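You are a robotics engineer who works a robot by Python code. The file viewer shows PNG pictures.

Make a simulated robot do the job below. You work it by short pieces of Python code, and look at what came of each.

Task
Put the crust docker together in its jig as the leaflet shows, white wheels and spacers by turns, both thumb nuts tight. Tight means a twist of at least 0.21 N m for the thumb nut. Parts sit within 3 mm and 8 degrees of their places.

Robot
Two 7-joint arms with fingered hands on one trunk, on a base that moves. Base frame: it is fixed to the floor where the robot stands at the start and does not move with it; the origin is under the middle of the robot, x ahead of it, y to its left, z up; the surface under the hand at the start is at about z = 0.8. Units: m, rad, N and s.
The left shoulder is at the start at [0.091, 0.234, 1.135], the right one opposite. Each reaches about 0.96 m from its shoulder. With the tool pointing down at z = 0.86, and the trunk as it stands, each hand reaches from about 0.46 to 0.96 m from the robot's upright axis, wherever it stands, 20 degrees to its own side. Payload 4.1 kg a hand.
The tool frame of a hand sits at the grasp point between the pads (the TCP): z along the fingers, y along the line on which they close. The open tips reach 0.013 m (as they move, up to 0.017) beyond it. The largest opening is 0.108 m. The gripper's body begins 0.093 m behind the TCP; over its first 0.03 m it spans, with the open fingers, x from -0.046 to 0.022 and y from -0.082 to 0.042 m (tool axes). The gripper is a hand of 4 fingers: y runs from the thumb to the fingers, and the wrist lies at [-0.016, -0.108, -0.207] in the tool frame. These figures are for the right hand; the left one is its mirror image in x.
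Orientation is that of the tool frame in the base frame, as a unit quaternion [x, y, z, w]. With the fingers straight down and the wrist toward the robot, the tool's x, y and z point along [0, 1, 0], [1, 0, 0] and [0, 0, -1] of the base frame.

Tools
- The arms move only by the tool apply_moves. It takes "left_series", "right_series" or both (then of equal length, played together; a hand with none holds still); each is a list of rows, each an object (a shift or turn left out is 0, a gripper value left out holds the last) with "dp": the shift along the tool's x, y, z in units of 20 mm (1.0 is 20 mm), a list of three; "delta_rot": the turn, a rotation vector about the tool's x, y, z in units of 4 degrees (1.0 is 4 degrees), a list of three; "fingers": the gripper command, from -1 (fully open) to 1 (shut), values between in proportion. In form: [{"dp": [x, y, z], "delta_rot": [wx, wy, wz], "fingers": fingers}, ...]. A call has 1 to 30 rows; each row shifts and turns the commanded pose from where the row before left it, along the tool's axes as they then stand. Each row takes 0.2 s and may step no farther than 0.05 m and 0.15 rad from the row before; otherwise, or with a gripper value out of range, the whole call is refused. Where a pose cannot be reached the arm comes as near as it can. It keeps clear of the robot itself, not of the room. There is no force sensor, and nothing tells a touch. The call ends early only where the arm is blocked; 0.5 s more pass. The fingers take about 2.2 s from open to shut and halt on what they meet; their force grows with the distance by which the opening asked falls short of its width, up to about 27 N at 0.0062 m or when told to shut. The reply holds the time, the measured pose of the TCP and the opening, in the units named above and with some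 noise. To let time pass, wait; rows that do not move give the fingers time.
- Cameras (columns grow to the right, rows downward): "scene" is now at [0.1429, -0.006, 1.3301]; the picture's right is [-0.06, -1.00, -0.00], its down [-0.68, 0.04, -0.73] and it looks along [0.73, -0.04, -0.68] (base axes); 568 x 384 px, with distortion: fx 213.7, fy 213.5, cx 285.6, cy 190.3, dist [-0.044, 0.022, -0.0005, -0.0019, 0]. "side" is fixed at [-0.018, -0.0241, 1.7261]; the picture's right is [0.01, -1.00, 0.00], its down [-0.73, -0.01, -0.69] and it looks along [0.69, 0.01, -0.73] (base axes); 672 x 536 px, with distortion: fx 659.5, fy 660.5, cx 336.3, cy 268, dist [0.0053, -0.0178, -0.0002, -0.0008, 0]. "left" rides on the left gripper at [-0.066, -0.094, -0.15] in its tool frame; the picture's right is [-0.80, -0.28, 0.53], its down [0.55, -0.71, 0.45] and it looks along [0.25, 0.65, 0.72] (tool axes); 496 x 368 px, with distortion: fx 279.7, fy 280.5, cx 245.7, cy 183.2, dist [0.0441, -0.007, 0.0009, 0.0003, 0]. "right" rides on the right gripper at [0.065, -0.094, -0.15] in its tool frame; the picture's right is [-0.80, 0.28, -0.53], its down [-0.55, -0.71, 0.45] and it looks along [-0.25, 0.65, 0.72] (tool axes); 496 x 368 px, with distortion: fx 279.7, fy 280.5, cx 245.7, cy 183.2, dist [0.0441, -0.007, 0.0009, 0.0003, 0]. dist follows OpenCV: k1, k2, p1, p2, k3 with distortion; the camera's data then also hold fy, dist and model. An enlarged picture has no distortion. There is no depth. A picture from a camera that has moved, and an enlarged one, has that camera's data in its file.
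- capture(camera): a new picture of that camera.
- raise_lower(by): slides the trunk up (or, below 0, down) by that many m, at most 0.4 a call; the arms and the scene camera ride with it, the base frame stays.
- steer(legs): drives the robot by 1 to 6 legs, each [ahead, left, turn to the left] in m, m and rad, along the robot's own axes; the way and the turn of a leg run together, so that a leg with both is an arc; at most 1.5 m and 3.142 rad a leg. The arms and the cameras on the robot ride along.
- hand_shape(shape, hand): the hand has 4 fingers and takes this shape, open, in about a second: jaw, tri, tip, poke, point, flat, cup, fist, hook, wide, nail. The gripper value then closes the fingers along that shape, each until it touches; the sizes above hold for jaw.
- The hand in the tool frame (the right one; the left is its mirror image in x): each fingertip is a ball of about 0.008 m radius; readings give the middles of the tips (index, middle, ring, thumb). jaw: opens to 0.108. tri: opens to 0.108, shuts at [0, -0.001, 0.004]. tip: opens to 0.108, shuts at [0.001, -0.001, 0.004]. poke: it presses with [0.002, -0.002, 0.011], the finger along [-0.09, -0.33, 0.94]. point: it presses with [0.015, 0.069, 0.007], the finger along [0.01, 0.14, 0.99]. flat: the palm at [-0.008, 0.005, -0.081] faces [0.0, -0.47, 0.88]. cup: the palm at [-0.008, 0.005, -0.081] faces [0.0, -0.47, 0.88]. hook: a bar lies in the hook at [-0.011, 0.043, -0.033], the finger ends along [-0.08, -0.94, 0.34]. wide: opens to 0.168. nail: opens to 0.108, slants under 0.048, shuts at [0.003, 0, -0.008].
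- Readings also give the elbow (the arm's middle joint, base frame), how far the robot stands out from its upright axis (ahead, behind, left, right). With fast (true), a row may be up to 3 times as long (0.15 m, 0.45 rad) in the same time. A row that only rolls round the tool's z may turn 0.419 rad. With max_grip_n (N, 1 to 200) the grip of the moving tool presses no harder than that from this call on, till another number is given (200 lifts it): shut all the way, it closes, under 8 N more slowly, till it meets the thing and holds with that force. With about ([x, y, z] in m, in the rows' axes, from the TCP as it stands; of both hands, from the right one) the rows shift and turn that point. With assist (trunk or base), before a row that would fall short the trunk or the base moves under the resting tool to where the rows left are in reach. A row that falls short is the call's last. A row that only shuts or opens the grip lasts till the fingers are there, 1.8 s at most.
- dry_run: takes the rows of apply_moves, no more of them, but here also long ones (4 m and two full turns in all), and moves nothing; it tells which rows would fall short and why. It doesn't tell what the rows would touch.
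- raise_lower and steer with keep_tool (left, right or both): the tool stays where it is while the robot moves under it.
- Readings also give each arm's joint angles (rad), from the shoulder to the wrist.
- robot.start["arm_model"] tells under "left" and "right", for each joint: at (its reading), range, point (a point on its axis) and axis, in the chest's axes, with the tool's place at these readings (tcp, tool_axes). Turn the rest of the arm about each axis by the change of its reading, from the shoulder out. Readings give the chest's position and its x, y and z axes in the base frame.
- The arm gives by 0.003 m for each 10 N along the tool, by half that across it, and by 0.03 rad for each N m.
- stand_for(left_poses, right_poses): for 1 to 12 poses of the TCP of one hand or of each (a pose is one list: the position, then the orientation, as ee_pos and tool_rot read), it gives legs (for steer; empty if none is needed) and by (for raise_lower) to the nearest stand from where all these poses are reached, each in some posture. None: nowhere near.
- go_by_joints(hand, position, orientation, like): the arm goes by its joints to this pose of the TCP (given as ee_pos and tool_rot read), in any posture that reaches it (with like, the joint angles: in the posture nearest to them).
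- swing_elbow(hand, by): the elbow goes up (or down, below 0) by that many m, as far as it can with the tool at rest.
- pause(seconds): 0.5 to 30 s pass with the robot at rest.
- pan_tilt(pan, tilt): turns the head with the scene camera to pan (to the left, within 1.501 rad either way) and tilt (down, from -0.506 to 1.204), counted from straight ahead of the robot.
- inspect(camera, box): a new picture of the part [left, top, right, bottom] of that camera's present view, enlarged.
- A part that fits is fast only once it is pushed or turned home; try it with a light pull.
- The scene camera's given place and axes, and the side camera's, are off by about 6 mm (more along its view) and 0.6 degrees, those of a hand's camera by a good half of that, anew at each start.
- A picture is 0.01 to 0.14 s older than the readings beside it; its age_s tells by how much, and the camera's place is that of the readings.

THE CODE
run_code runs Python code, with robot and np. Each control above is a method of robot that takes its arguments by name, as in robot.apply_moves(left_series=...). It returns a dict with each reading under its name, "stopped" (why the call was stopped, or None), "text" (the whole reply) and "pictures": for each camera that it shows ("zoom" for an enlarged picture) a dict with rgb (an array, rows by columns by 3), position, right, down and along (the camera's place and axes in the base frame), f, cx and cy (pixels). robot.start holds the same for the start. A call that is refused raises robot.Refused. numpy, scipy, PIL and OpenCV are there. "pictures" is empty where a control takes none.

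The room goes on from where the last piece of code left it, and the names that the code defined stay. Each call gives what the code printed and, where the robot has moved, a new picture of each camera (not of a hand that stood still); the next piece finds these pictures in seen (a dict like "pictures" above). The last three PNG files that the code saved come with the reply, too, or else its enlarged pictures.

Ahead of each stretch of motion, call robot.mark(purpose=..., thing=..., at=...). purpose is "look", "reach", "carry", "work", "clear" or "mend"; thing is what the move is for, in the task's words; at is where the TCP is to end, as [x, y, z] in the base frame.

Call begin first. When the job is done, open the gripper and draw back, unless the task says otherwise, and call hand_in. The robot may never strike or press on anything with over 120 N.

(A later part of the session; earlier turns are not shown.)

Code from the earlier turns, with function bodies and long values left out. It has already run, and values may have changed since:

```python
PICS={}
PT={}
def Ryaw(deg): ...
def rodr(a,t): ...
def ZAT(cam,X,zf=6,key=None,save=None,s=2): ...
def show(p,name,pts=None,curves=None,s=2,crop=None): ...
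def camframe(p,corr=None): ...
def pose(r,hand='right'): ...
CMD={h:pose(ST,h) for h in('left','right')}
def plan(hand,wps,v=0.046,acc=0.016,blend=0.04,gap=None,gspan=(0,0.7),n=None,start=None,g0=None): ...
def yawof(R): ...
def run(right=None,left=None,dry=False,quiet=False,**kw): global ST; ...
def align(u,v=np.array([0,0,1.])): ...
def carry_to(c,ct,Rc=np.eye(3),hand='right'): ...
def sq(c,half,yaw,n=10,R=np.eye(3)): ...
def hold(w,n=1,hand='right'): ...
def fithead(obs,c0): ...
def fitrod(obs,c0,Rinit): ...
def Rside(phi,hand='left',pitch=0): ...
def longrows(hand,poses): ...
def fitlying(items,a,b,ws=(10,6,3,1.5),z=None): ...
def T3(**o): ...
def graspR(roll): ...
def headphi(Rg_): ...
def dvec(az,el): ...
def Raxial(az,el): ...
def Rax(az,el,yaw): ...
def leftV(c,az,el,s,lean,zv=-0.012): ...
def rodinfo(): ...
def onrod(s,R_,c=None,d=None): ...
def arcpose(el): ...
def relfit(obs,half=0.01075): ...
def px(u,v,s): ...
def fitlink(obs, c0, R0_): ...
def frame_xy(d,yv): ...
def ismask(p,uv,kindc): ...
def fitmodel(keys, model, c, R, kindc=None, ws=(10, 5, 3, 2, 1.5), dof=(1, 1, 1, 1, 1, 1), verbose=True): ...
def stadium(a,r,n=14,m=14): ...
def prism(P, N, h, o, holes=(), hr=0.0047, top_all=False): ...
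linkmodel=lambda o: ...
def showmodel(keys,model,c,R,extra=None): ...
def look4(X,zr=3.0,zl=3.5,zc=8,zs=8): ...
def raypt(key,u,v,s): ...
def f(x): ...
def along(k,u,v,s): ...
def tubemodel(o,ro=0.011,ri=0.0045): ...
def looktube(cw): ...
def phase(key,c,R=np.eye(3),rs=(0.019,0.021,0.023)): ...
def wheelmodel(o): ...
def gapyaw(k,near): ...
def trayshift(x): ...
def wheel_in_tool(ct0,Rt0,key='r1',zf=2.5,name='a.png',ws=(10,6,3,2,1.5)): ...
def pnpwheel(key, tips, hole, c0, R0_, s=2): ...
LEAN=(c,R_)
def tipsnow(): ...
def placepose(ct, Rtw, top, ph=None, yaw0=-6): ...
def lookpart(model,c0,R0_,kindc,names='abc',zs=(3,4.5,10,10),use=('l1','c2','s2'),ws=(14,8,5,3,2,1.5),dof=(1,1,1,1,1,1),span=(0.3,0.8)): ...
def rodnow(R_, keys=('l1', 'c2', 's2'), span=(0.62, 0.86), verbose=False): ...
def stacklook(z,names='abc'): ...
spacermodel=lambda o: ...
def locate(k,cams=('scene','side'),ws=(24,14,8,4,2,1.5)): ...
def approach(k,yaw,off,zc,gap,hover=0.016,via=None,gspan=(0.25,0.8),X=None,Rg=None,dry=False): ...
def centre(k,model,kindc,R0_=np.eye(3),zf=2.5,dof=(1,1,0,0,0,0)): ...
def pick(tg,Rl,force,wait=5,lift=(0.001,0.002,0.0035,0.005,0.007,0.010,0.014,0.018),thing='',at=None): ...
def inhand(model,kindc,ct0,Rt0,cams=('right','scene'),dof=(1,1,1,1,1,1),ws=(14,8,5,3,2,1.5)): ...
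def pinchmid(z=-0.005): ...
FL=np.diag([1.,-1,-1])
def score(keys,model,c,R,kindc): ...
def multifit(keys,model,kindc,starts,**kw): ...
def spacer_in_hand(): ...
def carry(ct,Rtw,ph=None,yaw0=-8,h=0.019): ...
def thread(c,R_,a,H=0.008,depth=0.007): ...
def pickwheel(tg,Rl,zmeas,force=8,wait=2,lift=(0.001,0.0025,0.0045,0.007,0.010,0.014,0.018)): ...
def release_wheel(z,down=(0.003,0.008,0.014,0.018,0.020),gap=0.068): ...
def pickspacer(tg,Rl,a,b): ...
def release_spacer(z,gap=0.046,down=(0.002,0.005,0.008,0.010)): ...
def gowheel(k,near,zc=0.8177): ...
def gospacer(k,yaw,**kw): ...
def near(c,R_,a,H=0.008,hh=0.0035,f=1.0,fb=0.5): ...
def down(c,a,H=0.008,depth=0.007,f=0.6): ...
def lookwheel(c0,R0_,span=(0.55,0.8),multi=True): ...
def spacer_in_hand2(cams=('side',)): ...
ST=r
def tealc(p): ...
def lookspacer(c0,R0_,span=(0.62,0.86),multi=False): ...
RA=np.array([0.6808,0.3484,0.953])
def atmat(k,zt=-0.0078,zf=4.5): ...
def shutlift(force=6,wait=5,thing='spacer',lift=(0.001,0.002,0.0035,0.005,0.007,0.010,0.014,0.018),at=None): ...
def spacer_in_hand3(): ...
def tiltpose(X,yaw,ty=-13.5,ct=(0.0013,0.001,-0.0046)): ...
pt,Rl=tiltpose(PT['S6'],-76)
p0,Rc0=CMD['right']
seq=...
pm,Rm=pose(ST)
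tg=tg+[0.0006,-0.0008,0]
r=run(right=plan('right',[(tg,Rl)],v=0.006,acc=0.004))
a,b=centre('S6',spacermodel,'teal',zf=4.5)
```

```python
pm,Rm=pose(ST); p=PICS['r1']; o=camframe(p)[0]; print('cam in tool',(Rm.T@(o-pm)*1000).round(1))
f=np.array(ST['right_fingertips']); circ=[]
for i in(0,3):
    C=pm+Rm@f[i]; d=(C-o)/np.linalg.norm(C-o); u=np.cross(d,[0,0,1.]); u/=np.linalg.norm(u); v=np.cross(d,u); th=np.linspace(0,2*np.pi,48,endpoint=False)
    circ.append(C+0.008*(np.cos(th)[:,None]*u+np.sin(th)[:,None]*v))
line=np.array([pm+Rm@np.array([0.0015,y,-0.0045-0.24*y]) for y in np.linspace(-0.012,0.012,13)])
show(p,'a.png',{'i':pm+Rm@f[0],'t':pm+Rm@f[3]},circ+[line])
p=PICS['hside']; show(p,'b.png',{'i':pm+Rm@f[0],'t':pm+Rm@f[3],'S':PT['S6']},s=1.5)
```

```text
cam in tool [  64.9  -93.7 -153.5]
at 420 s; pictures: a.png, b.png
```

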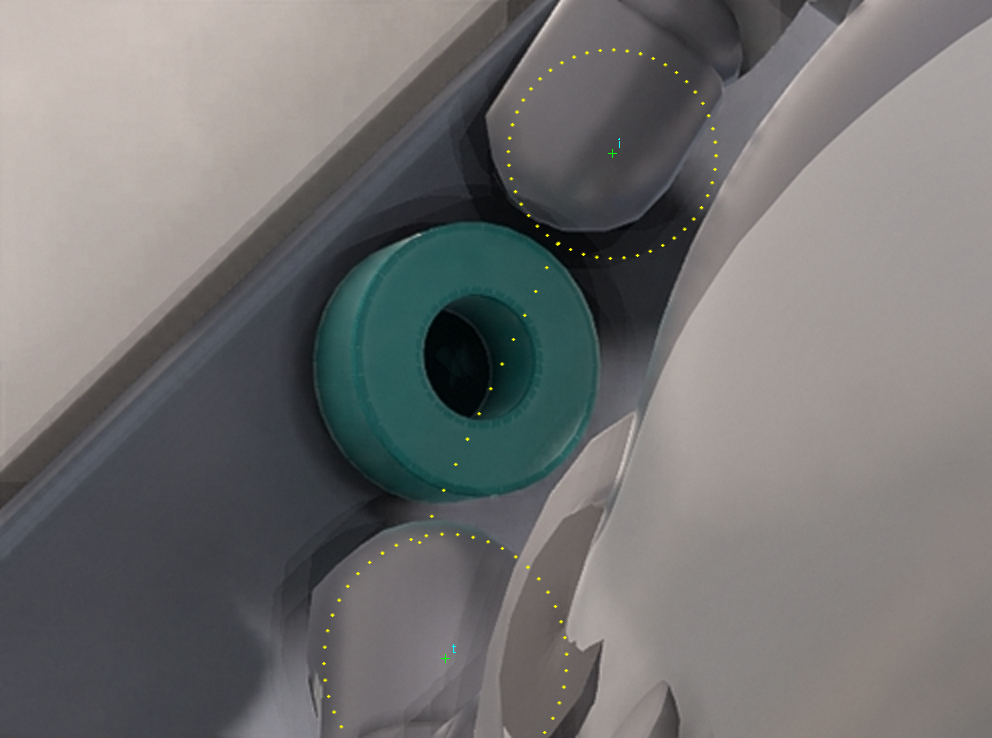

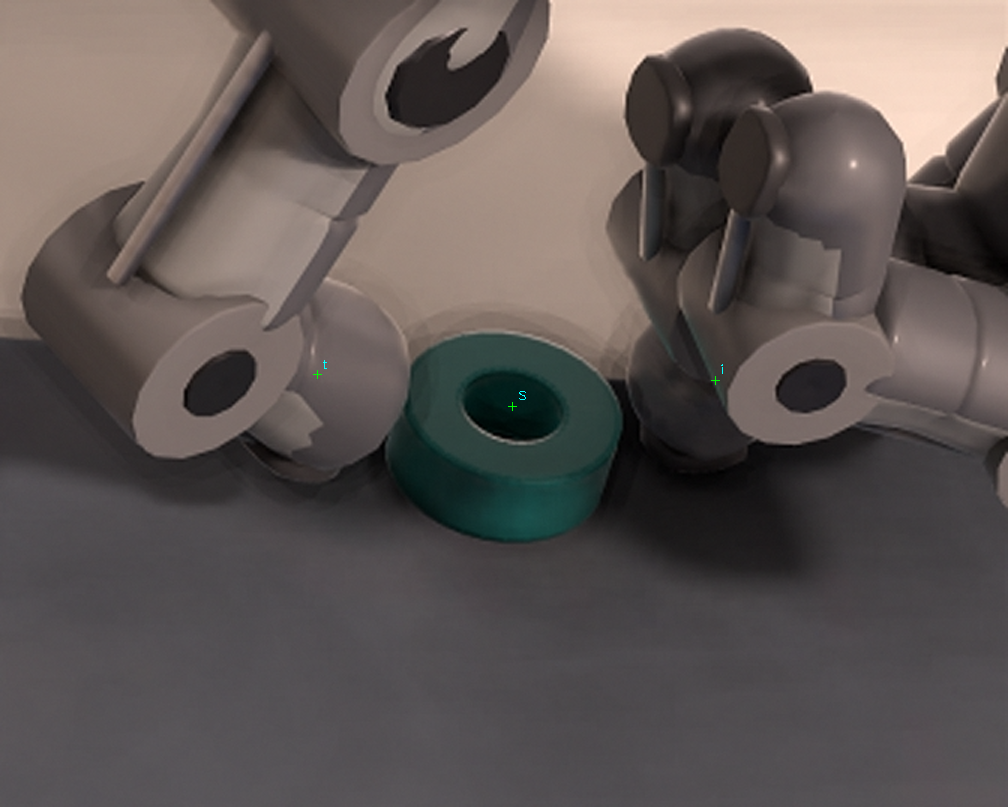

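```python
shutlift(lift=(0.001,0.002,0.003,0.004,0.0055,0.007,0.009))
pm,Rm=pose(ST); ZAT('side',[pm],14,'hside','b.png',1); ZAT('scene',[pm],14,'hsc','c.png',2); ct,Rtw=spacer_in_hand3()
```

```text
right t 421.7 pos [ 0.8915 -0.379   0.8131] err mm [-1.7  2.8  0. ] rot err [ 0.18 -0.23 -0.15] yaw -76.1 gap 0.0124 q [1.337, 0.958, -1.585, 0.581, -1.644, 1.267, -1.735] 
[[0.0029, 0.013, -0.0082], [-0.0086, -0.0042, -0.0594], [-0.0279, -0.0062, -0.0688], [-0.0003, -0.0149, -0.0087]]
right t 423.4 pos [ 0.8913 -0.3793  0.8234] err mm [-1.9  2.5  1.3] rot err [ 0.18 -0.23 -0.15] yaw -76.1 gap 0.0124 q [1.349, 0.965, -1.585, 0.585, -1.644, 1.279, -1.74] 
[[0.0029, 0.013, -0.0082], [-0.0095, -0.0036, -0.0628], [-0.0275, -0.004, -0.0704], [-0.0003, -0.0149, -0.0087]]
score 35.0
in tool mm [ 1.5  0.9 -2.5] normal deg [  0.7 -14.9] pinch mid [ 1.3 -0.4 -3. ]
at 423 s; pictures: scene, right, side, b.png, c.png, a.png
```

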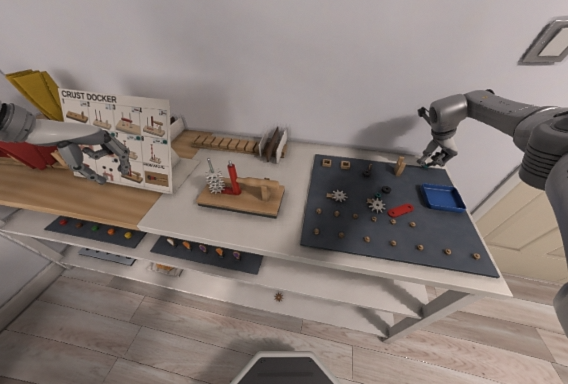

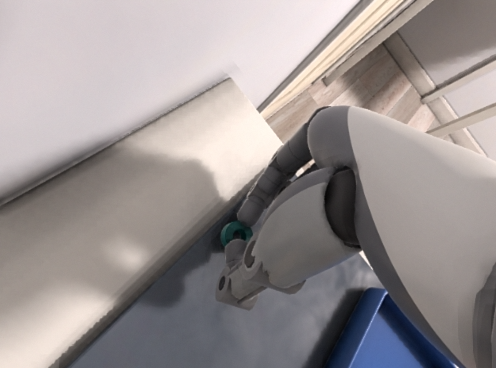

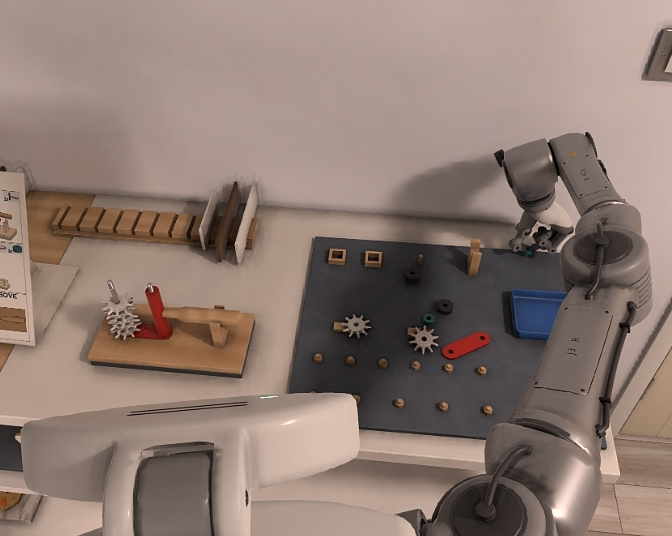

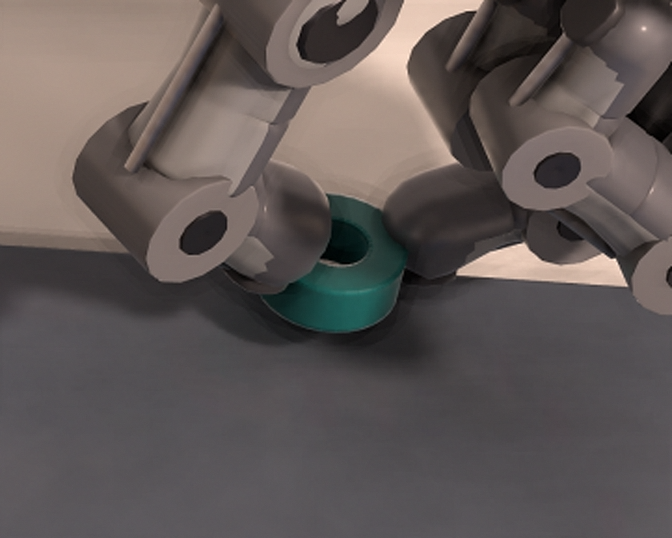

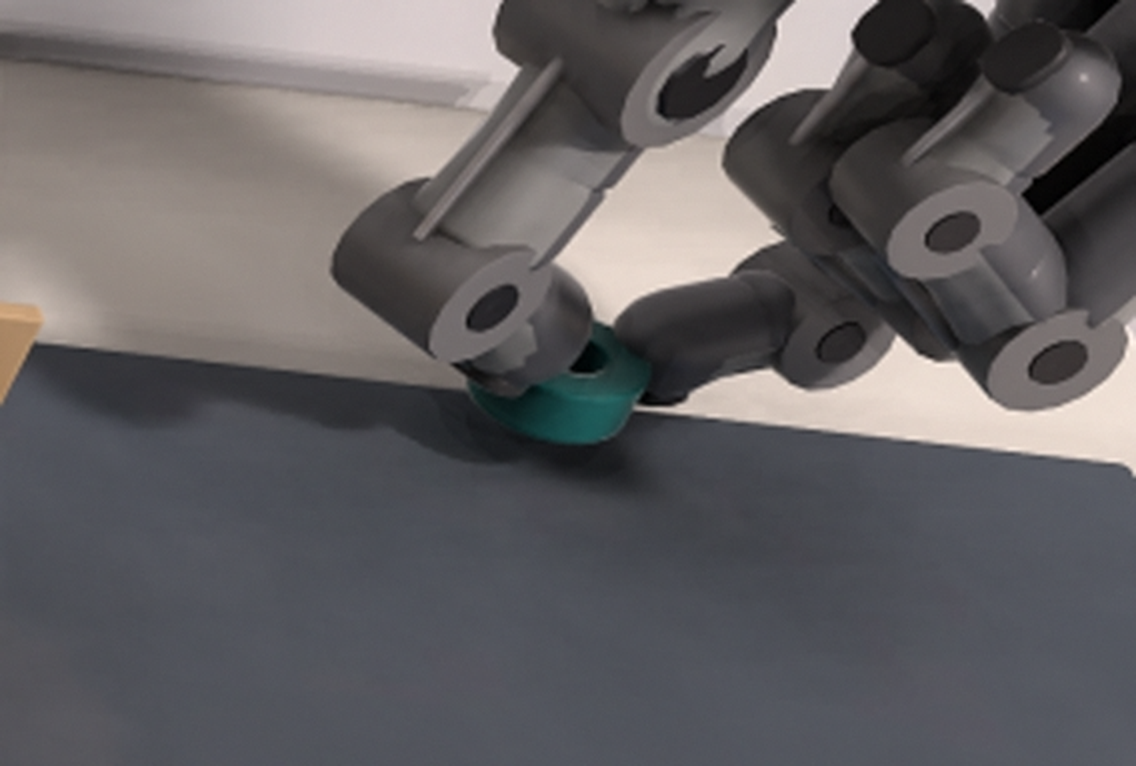

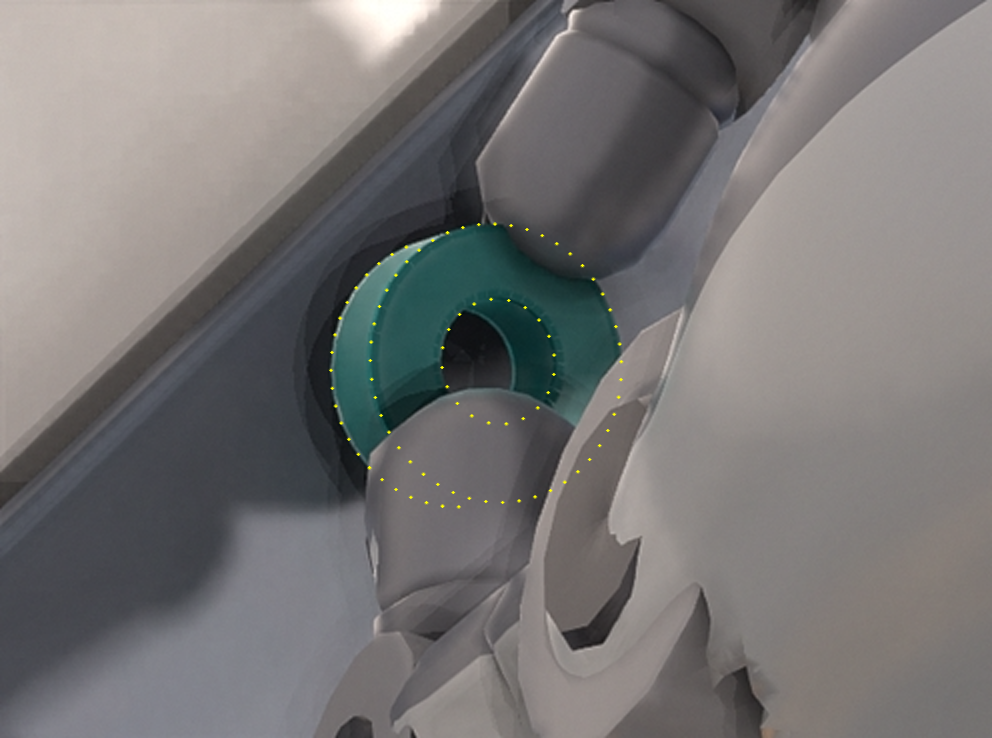

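```python
ct=np.array([0.0015,0.0005,-0.004]); n=np.array([0.02,-0.245,-0.969]); Rtw=align(np.array([0,0,-1.]),n/np.linalg.norm(n))@FL
tgc,Rt=placepose(ct,Rtw,RA+[0,0,0.018],None,-6)
p0,Rc0=CMD['right']
seq=plan('right',[(p0+[-0.035,0.0,0.105],Rc0,0.07),(tgc+[0,0,0.026],Rt,0.03),(tgc,Rt)],v=0.043,acc=0.009)
r=run(right=seq); print(r['right_fingertips']); pm,Rm=pose(ST)
c,R_,a=lookspacer(pm+Rm@ct,Rm@Rtw,span=(0.64,0.84),multi=True)
```

```text
right t 429.5 pos [0.6801 0.3473 0.9675] err mm [-0.4  2.2  1.6] rot err [ 0.26 -0.22 -0.17] yaw -5.9 gap 0.0116 q [1.873, 0.112, -1.461, 0.852, -1.627, 1.419, -1.778] 
[[0.0029, 0.013, -0.0082], [-0.0091, -0.0025, -0.063], [-0.0275, -0.004, -0.0704], [-0.0003, -0.0149, -0.0087]]
score 75.0
rod [0.6812 0.3486 0.953 ] bottom-rod [ 0.   2.2 10. ] tilt [-0.1 -2.2] in tool [ 3.4 -0.1 -3.5]
at 430 s; pictures: scene, right, side, a.png, b.png, c.png
```

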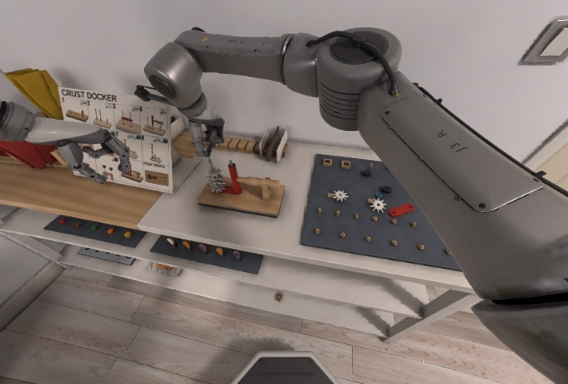

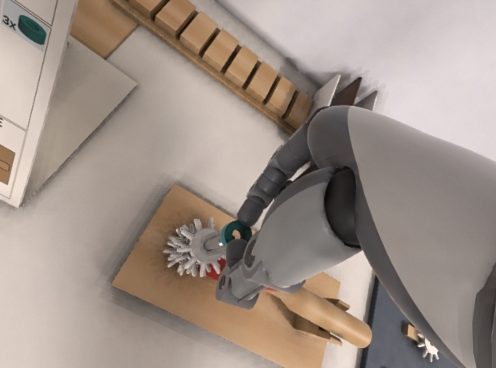

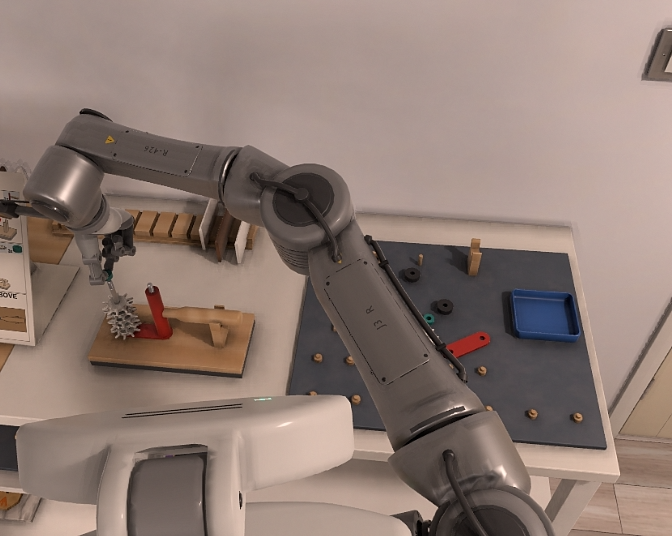

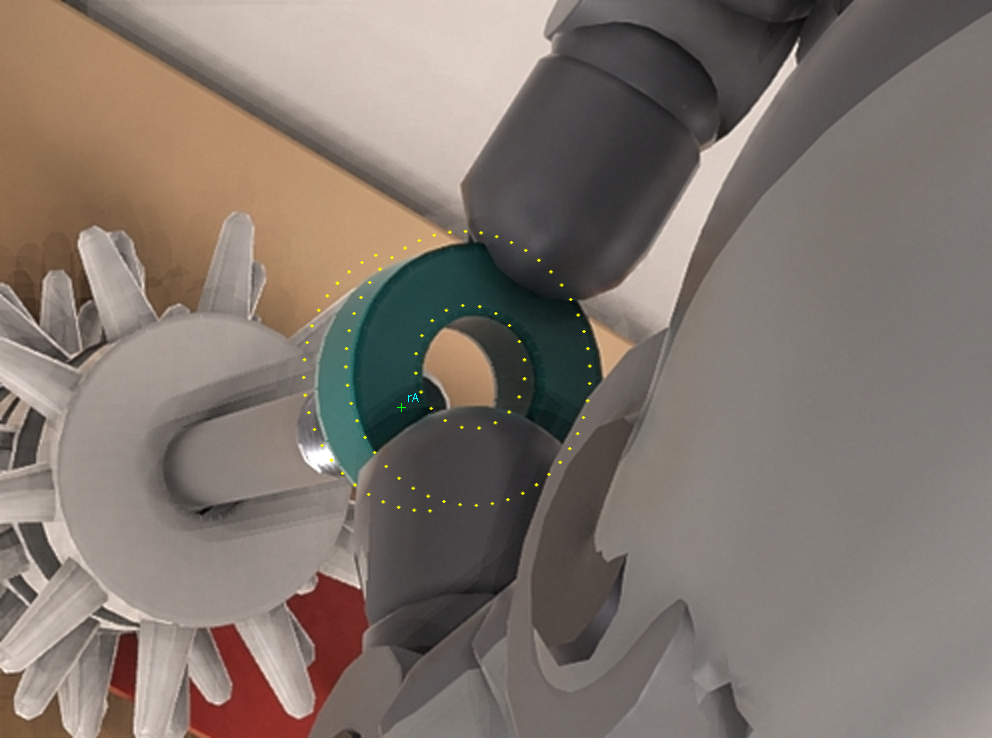

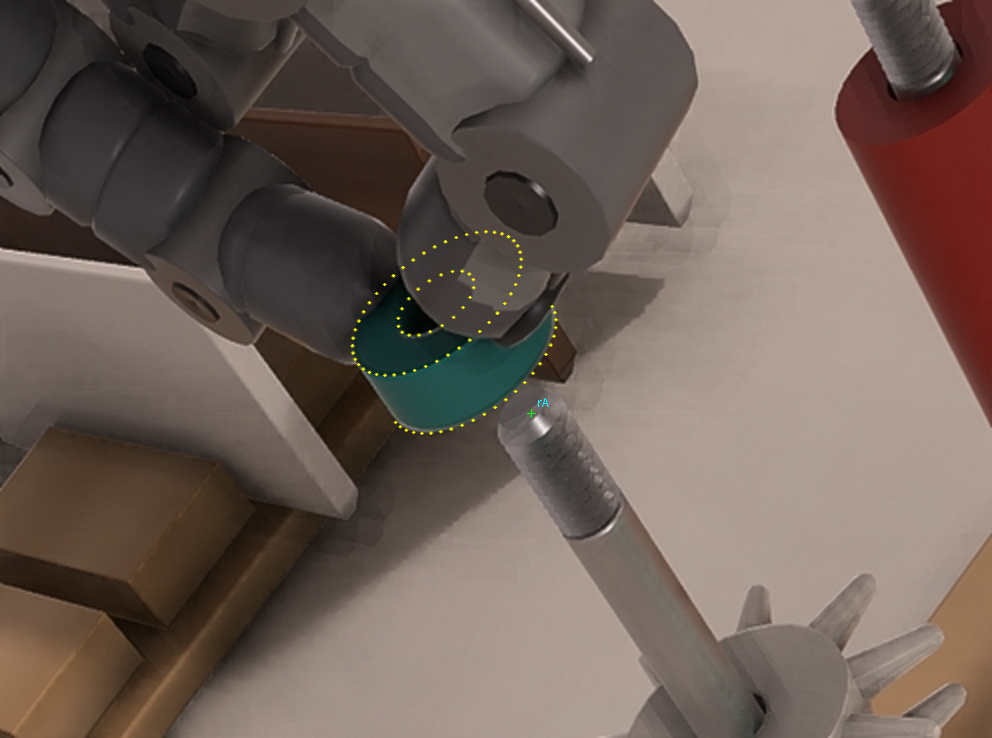

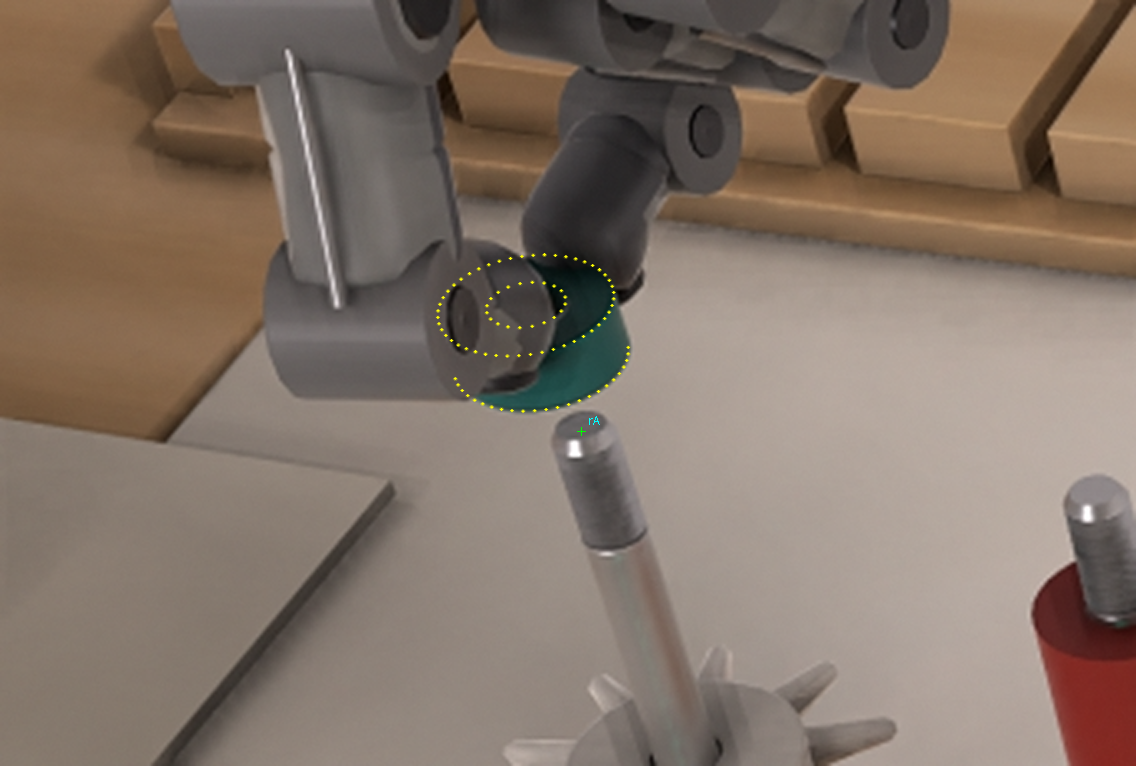

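```python
c1,R1=near(c,R_,a,f=0.6,fb=0.3)
c,R_,a=lookspacer(c1,R1,span=(0.64,0.82))
if np.linalg.norm((c-a)[:2])<0.0013:
    c1=down(c,a,depth=0.0075); c,R_,a=lookspacer(c1,R_,span=(0.64,0.82))
```

```text
right t 430.4 pos [0.679  0.3459 0.9606] err mm [-1.7  2.8  1.1] rot err [ 0.06 -0.29 -0.05] yaw -6.2 gap 0.0116 q [1.871, 0.099, -1.471, 0.841, -1.63, 1.429, -1.785] 
score 73.7
rod [0.6811 0.3486 0.953 ] bottom-rod [ 0.2 -0.5  3.5] tilt [ 0.2 -0.5] in tool [ 2.3  1.1 -4.3]
right t 431.9 pos [0.6799 0.3449 0.9494] err mm [-0.7  1.5  0.9] rot err [-0.02 -0.37 -0.04] yaw -6.2 gap 0.0116 q [1.857, 0.096, -1.48, 0.846, -1.637, 1.417, -1.775] 
[[0.0029, 0.013, -0.0082], [-0.0091, -0.0025, -0.063], [-0.0275, -0.004, -0.0704], [-0.0003, -0.0149, -0.0087]]
score 74.0
rod [0.6811 0.3486 0.953 ] bottom-rod [-0.3 -0.2 -6.9] tilt [0.2 0.2] in tool [ 3.6 -0.6 -4.7]
at 432 s; pictures: scene, right, side, a.png, b.png, c.png
```

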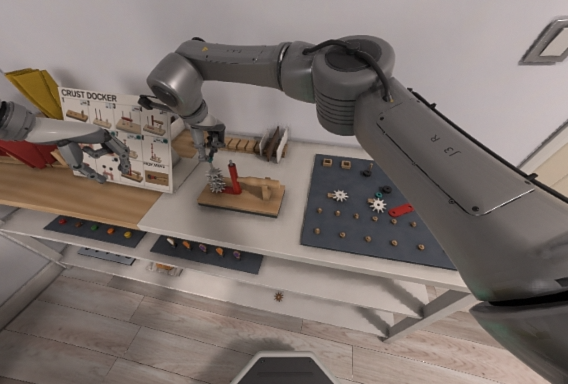

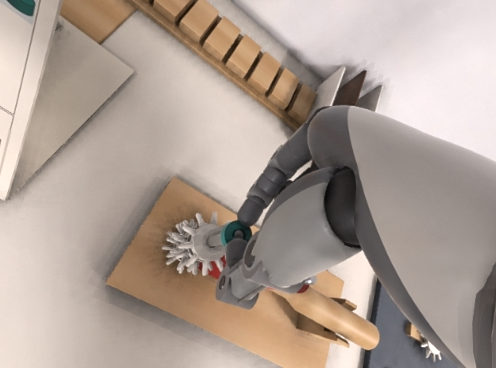

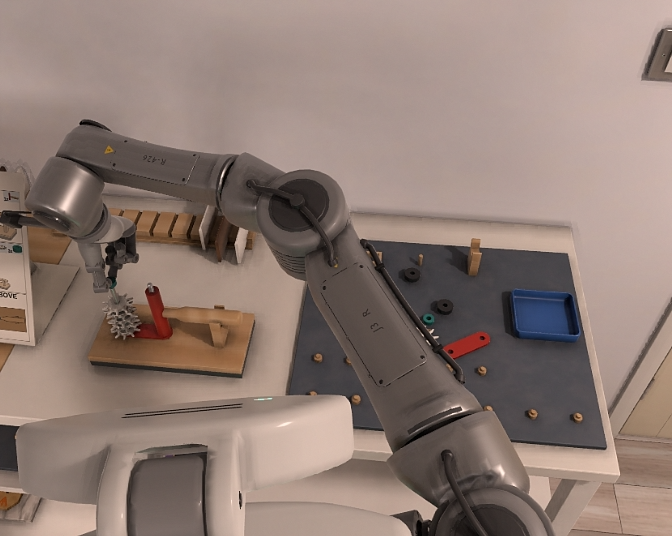

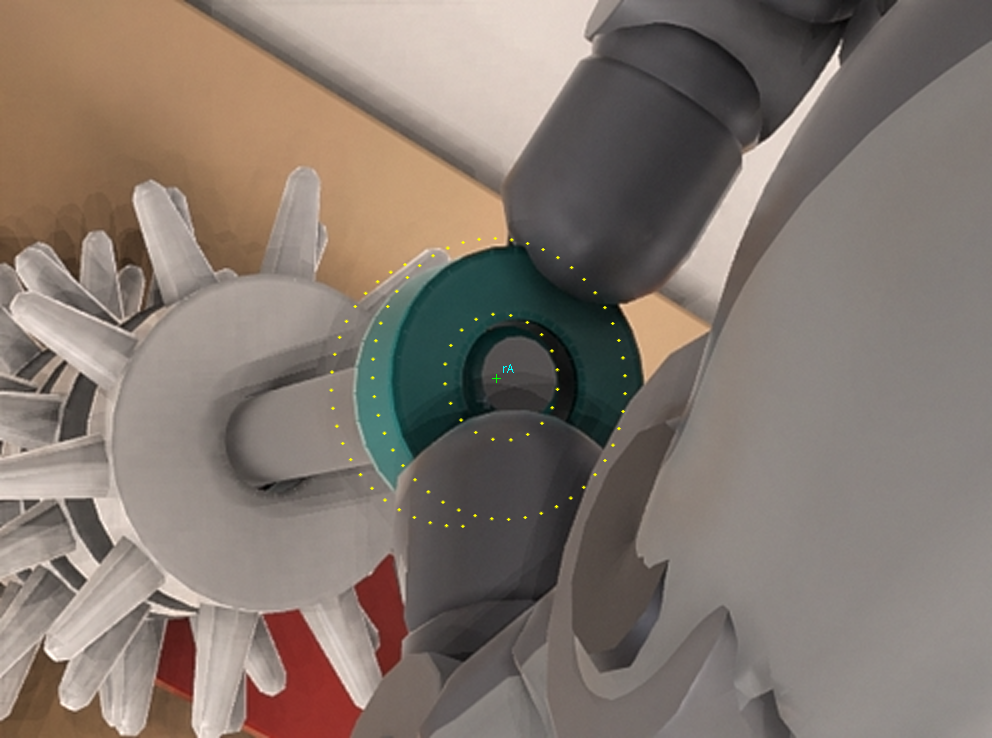

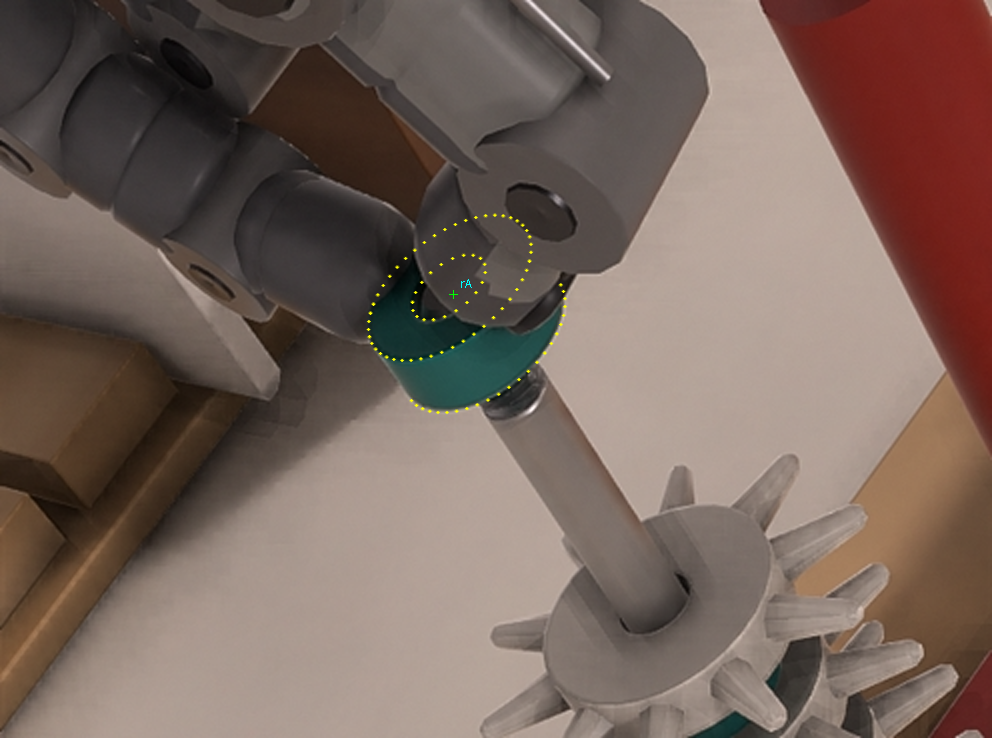

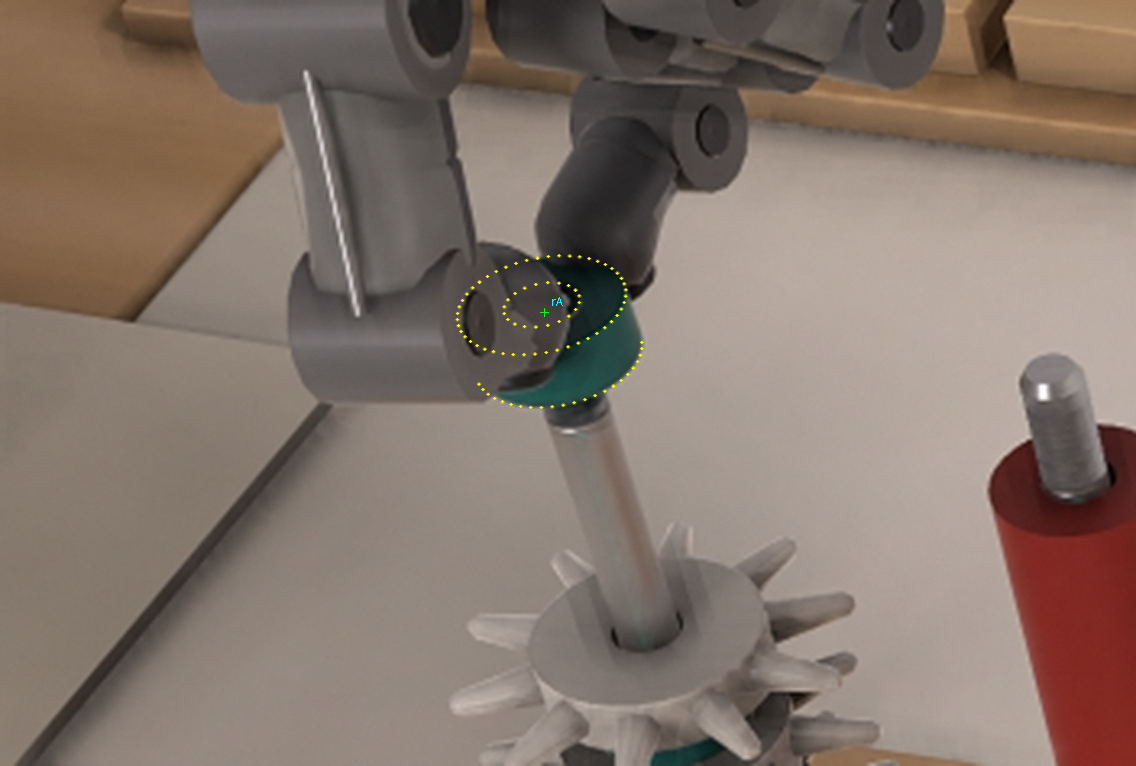

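```python
release_spacer(0.910,down=(0.002,0.0045,0.007,0.008))
print(LEAN)
ZAT('scene',[np.array([0.674,-0.164,0.824])],12,'c3')
c0,R0w=LEAN
cA,RA_=fitmodel(['sceneW2','sideW2'],wheelmodel,c0,R0w,'white',ws=(10,6,3,2,1.5)); print(RA_.round(3))
cB,RB_=fitmodel(['c3','sideW2'],wheelmodel,cA,RA_,'white',ws=(10,6,3,2,1.5)); print(RB_.round(3))
p=PICS['c3']; show(p,'c.png',None,[cB+wheelmodel(RB_.T@(camframe(p)[0]-cB))[0]@RB_.T])
```

```text
right t 432.9 pos [0.6796 0.3449 0.9424] err mm [-1.   1.5  1.9] rot err [ 0.15 -0.22 -0.06] yaw -6.2 gap 0.0116 q [1.848, 0.091, -1.485, 0.846, -1.642, 1.408, -1.772] 
[[0.0029, 0.013, -0.0082], [-0.0091, -0.0025, -0.063], [-0.0275, -0.004, -0.0704], [-0.0003, -0.0149, -0.0087]]
right t 434.6 pos [0.6796 0.3451 0.9425] err mm [-1.   1.7  2. ] rot err [ 0.06 -0.29 -0.05] yaw -6.2 gap 0.0441 q [1.848, 0.091, -1.485, 0.846, -1.642, 1.408, -1.772] 
[[0.0001, 0.0299, -0.0069], [-0.0091, -0.0042, -0.0511], [-0.0262, -0.0069, -0.0589], [-0.0018, -0.0313, -0.0076]]
c [0.6809 0.3479 0.9099] n [('left', 67), ('scene', 72), ('side', 71)] med res 0.25
(array([ 0.6724, -0.1639,  0.8248]), array([[-0.9472, -0.1026, -0.3039],
       [ 0.1008, -0.9947,  0.0216],
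       [-0.3045, -0.0102,  0.9525]]))
c [ 0.6731 -0.1633  0.8242] n [('scene', 126), ('side', 113)] med res 0.22
[[-0.948 -0.102 -0.302]
 [ 0.101 -0.995  0.019]
 [-0.302 -0.012  0.953]]
c [ 0.6732 -0.1633  0.824 ] n [('scene', 126), ('side', 113)] med res 0.23
[[-0.948 -0.103 -0.302]
 [ 0.101 -0.995  0.023]
 [-0.303 -0.009  0.953]]
at 435 s; pictures: scene, right, side, a.png, b.png, c.png
```

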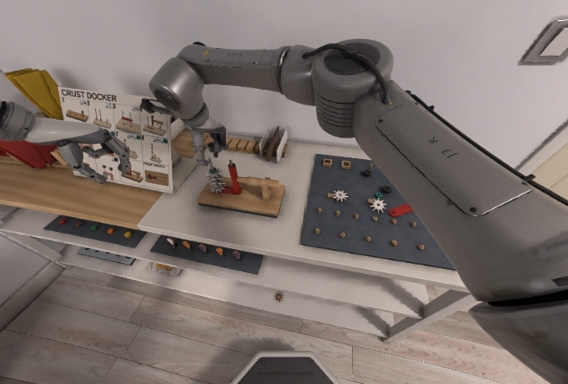

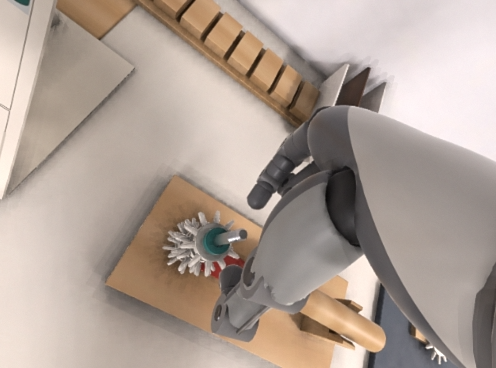

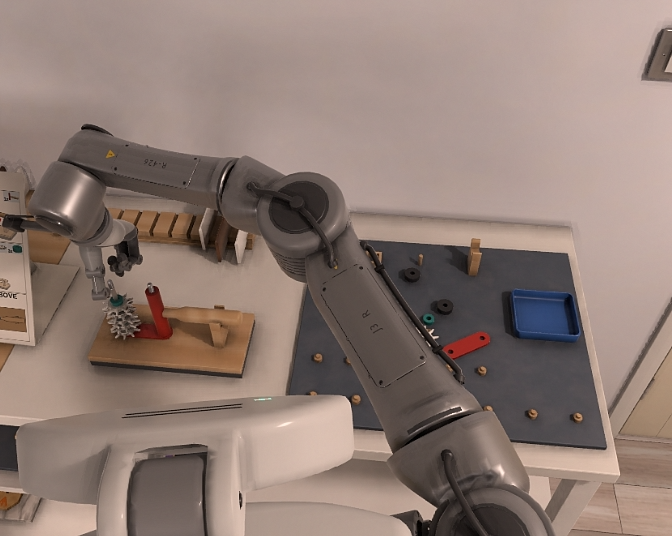

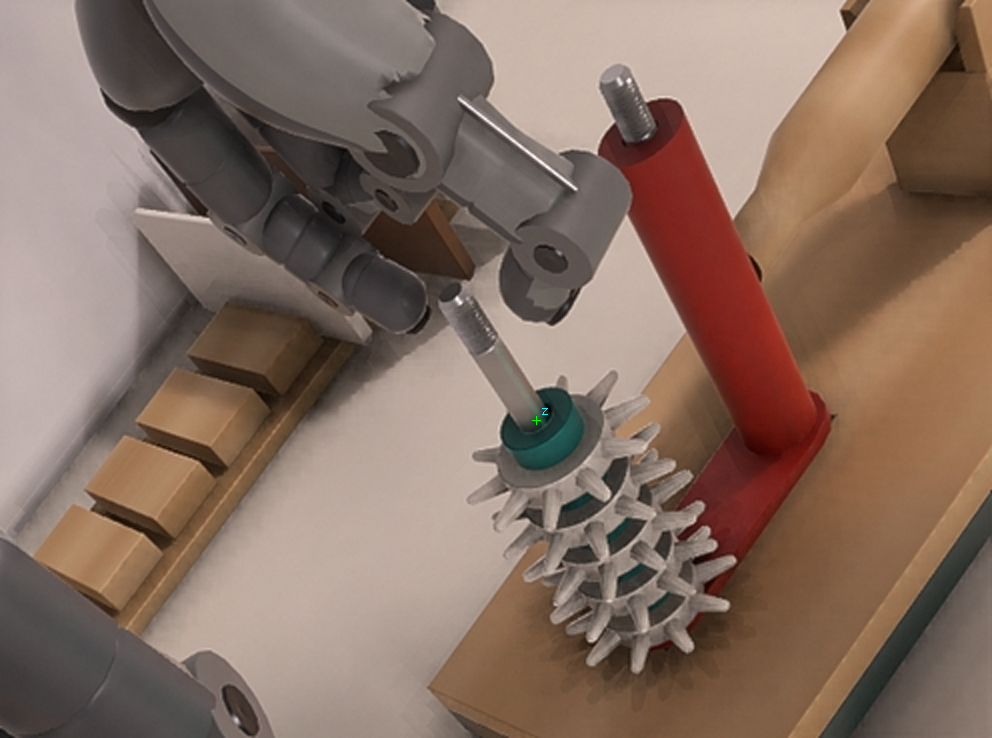

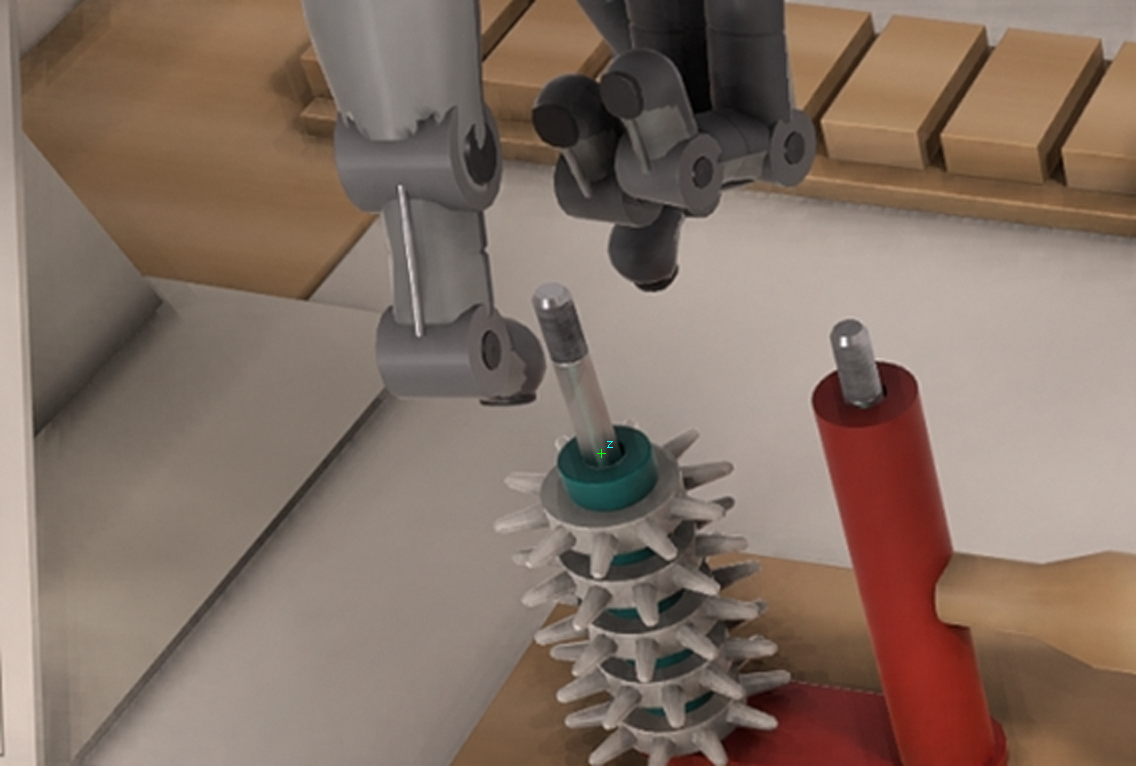

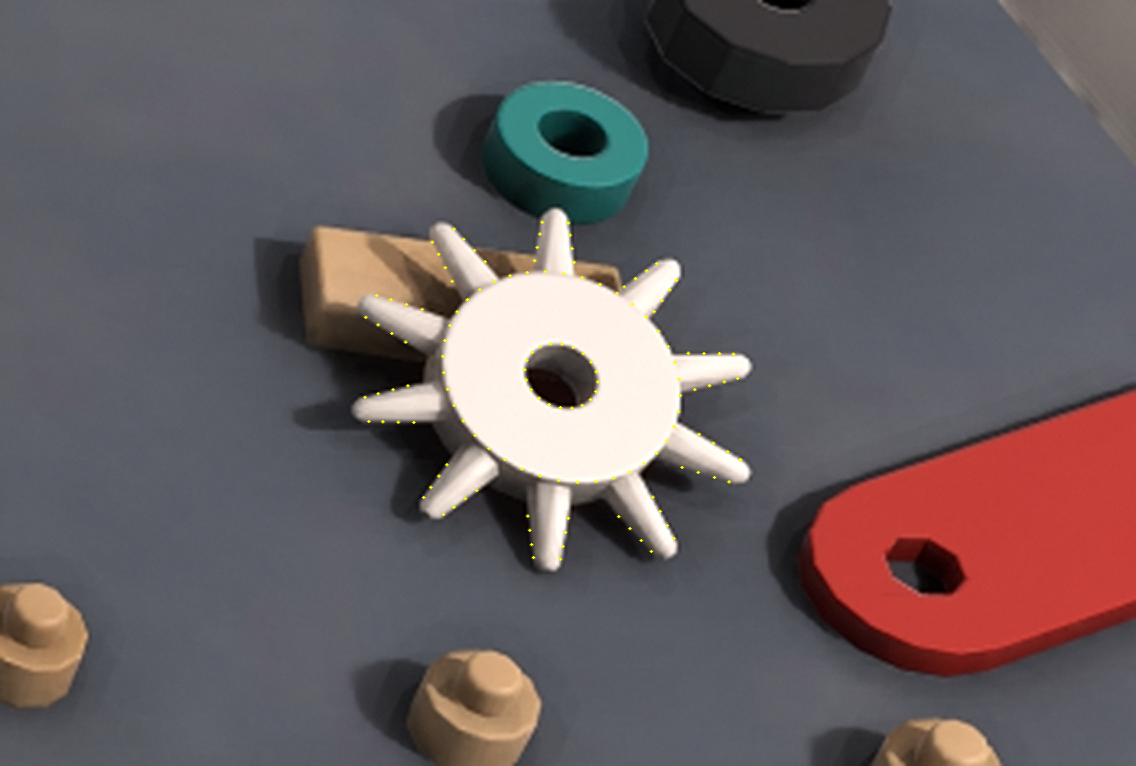

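```python
cW,RW=cB,RB_; nW=RW[:,2]
yv=RW[:,1]; yv=rodr(nW,np.radians(-1))@yv; zv=-nW; xv=np.cross(yv,zv); Rl=np.c_[xv,yv,zv]; print(Rl.round(3),yawof(Rl))
pt=cW-Rl@np.array([0,0,-0.0080]); BT=np.array([-0.0023,0.0017,0.0015]); tg=pt-BT; print(pt)
p0,Rc0=CMD['right']
seq=plan('right',[(p0+[0,0,0.06],Rc0,0.025),(tg+nW*0.13,Rl,0.10),(tg+nW*0.016,Rl)],gap=0.046)
r=run(right=seq+[(tg,Rl,0.046)],dry=True)
```

```text
[[ 0.946 -0.12   0.302]
 [-0.119 -0.993 -0.023]
 [ 0.303 -0.014 -0.953]] -96.89382413886264
[ 0.6756 -0.1635  0.8164]
21 rows: every row is in reach
right fingertips at the last pose, as now bent (base frame): [[0.67, -0.193, 0.822], [0.653, -0.157, 0.862], [0.633, -0.151, 0.865], [0.676, -0.132, 0.824]]
at 435 s; pictures: scene, side
```

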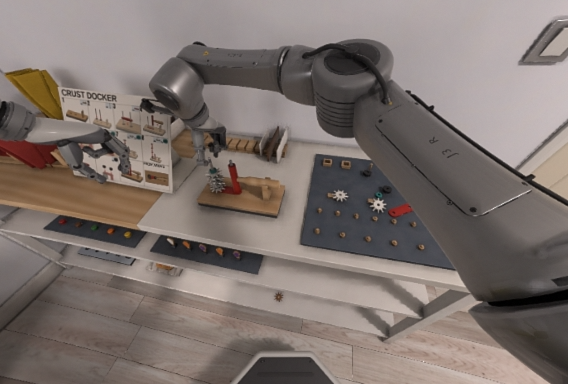

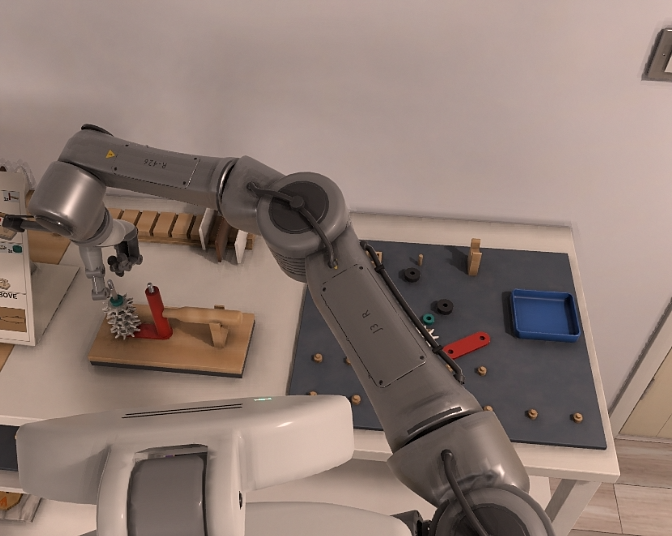

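```python
robot.mark(purpose='reach',thing='white wheel',at=[float(x) for x in pt])
r=run(right=seq); print(r['right_fingertips']); pm,Rm=pose(ST)
ZAT('right',[cW],2.8,'r1'); ZAT('scene',[cW],9,'c2'); ZAT('side',[cW],9,'s2')
c,R_=fitmodel(['r1'],wheelmodel,cW,RW,'white',ws=(14,8,5,3,2,1.5)); showmodel(['r1','c2','s2'],wheelmodel,c,R_)
print('hand cam',(Rm.T@(c-pm)*1000).round(1),np.degrees((Rm.T@R_)[:2,2]).round(1),'FK',(Rm.T@(cW-pm)*1000).round(1),'cam in tool',(Rm.T@(camframe(PICS['r1'])[0]-pm)*1000).round(1))
```

```text
right t 439.6 pos [ 0.6711 -0.1646  0.8326] err mm [-1.9  0.2  2.4] rot err [ 0.01 -0.19 -0.05] yaw -96.9 gap 0.0466 q [1.651, 0.946, -1.89, 1.831, -1.815, 1.613, -0.002] 
[[0.0001, 0.0299, -0.0069], [-0.0091, -0.0042, -0.0511], [-0.0262, -0.0069, -0.0589], [-0.0018, -0.0313, -0.0076]]
c [ 0.6745 -0.1652  0.8252] n [('right', 114)] med res 0.2
hand cam [1.1 0.3 8.2] [ 0.1 -0.3] FK [-0.8 -1.4  8.7] cam in tool [  64.2  -93.4 -153.5]
at 440 s; pictures: scene, right, side, a.png, b.png, c.png
```

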